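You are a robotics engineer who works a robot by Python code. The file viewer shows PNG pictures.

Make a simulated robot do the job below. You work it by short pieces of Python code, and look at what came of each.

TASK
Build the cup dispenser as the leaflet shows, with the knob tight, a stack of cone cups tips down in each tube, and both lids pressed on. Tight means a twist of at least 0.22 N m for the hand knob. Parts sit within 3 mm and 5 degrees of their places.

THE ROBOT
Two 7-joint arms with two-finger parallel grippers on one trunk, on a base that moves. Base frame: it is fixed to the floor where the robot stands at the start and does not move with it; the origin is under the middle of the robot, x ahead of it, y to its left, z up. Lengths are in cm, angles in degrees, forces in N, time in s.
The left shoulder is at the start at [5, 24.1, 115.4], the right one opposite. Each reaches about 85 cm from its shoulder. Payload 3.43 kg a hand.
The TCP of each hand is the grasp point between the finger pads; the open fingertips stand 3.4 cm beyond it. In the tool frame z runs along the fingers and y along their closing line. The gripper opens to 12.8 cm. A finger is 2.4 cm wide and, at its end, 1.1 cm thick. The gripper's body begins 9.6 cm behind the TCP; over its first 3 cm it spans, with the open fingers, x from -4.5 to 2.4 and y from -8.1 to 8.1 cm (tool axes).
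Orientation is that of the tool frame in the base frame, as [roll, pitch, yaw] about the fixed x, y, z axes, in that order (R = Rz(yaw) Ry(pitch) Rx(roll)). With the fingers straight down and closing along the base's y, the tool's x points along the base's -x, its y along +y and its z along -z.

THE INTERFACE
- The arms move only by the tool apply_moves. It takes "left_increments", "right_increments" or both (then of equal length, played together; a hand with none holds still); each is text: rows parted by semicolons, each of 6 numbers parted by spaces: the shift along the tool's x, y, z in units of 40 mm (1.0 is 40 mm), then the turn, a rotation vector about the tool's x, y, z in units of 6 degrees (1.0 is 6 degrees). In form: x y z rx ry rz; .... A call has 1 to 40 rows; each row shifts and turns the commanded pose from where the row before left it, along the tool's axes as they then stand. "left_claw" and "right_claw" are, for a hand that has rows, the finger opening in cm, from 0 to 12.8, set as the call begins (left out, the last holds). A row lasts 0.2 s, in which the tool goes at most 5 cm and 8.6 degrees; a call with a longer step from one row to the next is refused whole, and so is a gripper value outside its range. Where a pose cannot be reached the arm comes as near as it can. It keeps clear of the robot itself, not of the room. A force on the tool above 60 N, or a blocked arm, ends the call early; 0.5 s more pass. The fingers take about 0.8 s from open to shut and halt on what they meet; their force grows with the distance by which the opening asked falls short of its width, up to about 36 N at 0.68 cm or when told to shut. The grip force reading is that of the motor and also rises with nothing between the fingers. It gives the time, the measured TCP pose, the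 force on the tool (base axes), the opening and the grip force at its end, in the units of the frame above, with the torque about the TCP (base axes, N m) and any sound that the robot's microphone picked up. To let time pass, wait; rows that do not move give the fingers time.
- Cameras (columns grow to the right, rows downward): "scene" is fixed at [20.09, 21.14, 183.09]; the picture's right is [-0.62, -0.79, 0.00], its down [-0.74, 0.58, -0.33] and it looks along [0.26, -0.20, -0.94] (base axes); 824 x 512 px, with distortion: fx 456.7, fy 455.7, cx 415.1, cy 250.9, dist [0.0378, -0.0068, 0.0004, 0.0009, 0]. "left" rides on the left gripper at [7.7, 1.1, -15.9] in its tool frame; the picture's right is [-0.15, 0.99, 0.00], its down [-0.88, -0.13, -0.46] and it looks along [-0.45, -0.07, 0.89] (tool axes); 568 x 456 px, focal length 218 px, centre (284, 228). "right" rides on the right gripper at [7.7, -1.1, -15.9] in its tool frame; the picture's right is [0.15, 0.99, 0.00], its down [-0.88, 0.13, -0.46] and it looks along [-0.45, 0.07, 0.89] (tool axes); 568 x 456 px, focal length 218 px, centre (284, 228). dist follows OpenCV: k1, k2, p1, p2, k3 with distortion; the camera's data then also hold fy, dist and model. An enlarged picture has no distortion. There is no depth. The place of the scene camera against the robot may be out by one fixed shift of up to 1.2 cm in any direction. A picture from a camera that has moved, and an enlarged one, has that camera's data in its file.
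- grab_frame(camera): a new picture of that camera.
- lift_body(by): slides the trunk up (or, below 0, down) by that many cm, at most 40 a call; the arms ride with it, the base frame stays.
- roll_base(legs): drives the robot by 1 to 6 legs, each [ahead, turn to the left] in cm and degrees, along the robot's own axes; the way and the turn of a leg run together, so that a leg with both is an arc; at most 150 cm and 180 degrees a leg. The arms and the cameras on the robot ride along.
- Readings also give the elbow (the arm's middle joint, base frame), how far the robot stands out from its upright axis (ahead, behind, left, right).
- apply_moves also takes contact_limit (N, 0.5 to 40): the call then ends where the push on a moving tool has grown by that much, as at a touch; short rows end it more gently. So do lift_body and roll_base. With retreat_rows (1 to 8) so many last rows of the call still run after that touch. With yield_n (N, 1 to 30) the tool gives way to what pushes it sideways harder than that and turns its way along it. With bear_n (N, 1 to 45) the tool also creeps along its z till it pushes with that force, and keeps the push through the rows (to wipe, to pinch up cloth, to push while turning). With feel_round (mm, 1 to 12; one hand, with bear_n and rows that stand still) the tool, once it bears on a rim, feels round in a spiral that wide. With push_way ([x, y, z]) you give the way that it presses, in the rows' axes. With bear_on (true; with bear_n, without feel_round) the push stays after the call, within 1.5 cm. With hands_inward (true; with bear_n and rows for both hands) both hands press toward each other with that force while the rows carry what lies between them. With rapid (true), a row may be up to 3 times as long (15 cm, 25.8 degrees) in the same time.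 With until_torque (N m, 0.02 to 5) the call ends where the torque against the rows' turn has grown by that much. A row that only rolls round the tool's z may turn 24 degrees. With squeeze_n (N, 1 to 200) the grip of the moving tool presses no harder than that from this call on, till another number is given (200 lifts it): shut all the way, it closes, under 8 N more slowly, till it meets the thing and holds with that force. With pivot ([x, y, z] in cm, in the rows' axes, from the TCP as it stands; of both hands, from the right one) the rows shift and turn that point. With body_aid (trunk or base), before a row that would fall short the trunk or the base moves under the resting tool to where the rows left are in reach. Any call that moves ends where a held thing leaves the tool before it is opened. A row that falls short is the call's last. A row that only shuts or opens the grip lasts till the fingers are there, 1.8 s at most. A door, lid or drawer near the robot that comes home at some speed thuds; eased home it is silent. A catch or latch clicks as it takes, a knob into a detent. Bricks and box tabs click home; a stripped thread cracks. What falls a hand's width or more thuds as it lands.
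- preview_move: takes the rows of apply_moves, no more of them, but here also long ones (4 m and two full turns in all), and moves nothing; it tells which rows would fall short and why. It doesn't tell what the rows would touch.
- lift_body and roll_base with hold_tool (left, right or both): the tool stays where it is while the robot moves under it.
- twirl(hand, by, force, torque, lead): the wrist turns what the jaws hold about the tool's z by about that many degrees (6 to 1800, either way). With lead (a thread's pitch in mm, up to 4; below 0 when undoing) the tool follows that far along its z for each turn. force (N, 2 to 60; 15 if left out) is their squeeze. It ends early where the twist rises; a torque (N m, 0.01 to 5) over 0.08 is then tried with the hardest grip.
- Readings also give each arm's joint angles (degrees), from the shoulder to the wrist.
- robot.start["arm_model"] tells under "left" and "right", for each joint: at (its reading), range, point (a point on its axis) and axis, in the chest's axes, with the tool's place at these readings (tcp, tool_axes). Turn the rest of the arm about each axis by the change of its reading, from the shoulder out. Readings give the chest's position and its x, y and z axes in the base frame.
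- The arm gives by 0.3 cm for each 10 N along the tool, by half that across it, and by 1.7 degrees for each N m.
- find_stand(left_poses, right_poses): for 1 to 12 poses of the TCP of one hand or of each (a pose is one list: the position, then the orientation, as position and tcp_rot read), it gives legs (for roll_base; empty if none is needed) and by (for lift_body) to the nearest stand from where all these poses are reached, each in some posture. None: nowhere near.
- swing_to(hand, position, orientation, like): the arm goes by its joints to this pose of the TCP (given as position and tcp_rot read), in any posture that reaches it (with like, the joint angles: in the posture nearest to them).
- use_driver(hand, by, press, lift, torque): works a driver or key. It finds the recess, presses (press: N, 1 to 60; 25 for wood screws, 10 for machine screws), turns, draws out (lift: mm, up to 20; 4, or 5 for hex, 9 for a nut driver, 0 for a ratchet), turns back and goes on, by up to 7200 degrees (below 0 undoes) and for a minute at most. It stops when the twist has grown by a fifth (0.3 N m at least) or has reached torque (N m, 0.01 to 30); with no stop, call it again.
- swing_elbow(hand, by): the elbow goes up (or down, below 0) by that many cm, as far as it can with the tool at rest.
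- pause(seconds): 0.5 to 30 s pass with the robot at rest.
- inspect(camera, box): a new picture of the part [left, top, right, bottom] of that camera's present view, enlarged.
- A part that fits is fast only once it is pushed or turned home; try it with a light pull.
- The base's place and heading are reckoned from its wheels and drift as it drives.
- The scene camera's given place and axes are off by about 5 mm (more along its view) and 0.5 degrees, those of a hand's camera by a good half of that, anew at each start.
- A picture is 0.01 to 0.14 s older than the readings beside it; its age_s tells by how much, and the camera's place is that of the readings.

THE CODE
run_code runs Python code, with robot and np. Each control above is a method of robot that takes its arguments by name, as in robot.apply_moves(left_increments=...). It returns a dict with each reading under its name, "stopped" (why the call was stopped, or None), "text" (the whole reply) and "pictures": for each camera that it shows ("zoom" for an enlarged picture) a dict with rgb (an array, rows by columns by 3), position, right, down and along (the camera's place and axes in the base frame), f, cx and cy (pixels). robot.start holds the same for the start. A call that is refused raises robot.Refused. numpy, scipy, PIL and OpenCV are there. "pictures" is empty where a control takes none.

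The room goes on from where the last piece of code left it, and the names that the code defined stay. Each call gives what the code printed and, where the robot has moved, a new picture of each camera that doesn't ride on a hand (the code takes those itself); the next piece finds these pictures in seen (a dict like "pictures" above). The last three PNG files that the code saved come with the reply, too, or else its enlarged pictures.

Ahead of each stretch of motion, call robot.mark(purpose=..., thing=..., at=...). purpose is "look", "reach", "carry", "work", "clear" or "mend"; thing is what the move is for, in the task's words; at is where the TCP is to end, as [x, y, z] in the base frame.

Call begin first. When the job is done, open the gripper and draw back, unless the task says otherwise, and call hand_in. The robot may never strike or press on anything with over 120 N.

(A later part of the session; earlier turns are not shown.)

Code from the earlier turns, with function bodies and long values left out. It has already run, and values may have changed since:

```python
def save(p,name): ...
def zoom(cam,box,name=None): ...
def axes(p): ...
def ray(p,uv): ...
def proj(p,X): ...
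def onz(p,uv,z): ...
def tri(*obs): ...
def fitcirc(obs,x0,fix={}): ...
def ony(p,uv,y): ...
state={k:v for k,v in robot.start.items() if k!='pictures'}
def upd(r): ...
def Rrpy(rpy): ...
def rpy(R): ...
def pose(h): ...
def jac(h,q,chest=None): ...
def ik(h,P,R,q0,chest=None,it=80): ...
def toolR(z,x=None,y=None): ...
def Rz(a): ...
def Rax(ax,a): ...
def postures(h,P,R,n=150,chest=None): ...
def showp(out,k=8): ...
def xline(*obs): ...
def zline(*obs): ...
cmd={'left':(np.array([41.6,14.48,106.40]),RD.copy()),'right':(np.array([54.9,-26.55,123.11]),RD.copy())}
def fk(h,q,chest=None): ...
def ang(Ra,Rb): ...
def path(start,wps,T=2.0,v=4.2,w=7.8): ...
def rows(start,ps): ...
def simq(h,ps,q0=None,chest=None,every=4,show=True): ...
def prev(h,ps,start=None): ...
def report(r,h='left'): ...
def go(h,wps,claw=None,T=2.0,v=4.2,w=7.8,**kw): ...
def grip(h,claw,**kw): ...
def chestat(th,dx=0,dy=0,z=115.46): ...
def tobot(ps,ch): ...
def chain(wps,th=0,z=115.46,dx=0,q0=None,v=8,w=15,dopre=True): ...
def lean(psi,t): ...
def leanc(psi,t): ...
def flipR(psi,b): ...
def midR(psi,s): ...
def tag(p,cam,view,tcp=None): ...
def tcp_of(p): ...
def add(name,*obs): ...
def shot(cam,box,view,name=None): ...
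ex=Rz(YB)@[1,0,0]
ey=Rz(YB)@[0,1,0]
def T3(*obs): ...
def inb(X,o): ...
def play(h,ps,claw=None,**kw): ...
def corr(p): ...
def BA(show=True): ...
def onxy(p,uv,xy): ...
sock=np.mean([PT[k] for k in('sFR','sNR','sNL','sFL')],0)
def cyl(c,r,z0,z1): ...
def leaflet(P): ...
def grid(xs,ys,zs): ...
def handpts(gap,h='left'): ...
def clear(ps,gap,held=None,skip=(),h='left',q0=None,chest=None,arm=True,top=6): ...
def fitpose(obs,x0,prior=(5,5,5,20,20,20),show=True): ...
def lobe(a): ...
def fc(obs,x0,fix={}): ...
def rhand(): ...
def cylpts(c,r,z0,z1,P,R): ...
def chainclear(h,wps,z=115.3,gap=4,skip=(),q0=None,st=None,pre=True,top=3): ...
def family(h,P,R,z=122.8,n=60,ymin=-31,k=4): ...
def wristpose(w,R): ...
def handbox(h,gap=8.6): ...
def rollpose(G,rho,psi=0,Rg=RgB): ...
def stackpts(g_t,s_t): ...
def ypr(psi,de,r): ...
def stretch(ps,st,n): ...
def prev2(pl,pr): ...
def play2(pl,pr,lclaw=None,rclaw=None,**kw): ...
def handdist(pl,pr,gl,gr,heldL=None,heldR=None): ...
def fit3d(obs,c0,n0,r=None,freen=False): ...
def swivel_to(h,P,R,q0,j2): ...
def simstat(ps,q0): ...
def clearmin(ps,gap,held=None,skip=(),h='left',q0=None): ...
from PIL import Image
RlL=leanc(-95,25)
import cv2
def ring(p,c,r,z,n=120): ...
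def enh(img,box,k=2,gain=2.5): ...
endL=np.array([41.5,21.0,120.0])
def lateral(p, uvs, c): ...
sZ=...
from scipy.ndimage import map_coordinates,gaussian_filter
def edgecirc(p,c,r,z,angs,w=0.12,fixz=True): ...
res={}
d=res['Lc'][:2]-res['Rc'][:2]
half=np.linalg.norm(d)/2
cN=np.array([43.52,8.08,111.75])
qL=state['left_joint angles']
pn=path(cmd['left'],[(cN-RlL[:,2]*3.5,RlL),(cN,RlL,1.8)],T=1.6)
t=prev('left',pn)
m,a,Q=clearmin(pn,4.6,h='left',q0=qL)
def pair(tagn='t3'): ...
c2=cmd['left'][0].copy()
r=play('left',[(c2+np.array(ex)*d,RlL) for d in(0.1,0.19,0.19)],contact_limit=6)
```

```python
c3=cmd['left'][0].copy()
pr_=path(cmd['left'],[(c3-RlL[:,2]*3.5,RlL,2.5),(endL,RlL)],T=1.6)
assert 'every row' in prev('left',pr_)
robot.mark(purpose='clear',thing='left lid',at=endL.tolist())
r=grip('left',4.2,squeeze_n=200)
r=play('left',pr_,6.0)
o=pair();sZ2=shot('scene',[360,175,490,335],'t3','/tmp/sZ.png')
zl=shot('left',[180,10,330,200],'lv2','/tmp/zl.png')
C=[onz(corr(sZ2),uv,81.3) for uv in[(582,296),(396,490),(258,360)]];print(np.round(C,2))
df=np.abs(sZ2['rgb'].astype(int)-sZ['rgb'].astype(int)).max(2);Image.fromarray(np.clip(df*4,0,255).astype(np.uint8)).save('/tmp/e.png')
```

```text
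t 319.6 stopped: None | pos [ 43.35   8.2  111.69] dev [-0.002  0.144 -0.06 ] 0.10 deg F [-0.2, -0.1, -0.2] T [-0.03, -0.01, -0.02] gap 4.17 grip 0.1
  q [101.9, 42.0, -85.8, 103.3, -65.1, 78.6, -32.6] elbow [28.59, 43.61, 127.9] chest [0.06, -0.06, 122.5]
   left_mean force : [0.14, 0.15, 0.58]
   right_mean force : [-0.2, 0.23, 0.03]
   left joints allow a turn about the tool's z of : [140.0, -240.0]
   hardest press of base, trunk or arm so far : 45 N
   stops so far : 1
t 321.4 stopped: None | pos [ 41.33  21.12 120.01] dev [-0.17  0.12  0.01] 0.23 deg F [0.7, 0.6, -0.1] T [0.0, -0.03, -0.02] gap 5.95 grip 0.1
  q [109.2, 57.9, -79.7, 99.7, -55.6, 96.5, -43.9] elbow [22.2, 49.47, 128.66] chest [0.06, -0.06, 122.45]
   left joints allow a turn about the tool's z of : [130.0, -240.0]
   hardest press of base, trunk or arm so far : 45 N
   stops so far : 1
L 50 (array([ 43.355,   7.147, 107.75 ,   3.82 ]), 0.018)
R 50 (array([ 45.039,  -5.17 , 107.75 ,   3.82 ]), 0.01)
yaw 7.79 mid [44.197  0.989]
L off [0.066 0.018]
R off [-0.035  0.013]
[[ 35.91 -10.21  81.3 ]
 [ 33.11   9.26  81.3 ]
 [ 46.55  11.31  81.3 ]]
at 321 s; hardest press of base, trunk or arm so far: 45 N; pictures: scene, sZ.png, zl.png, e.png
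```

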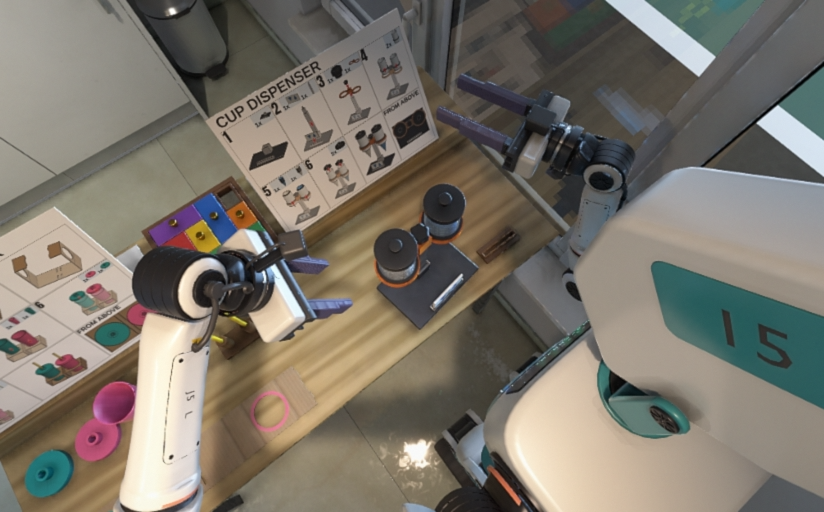

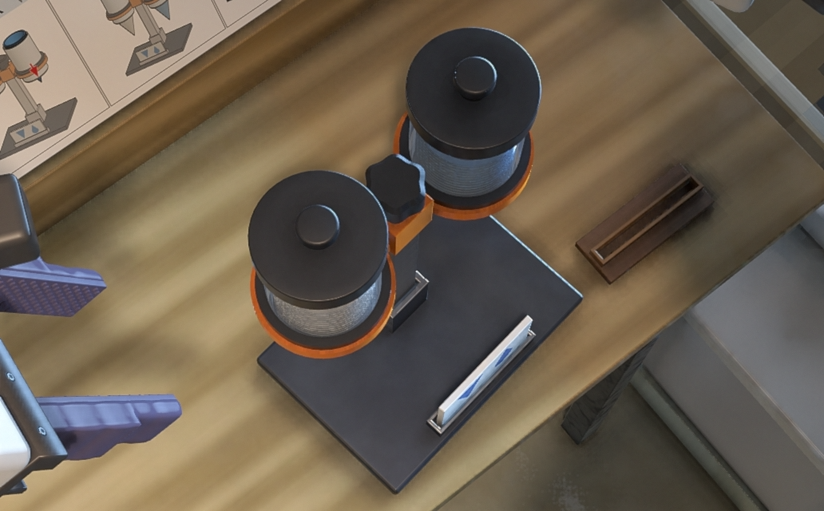

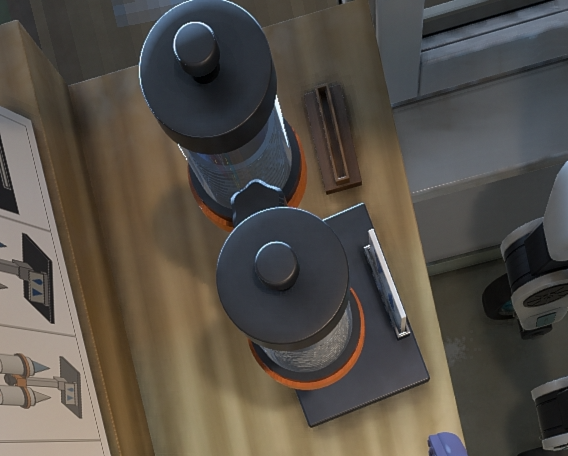

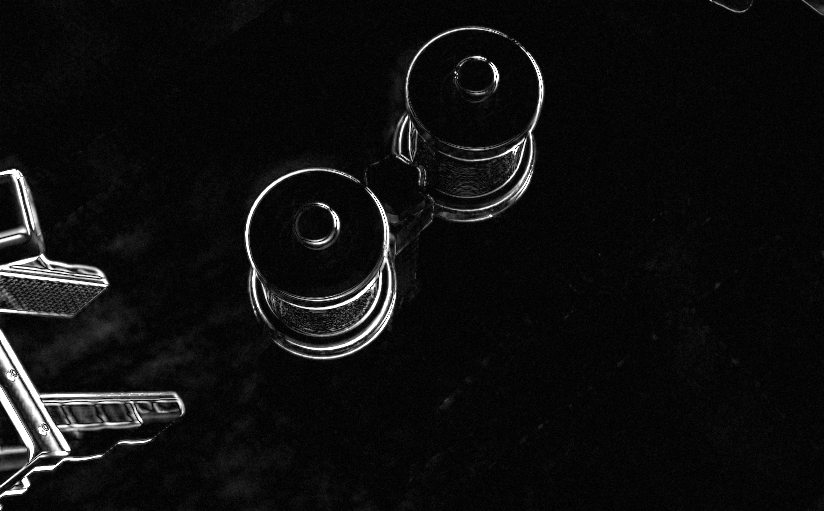

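Request:
hand_in()

```text
Handed in.
```

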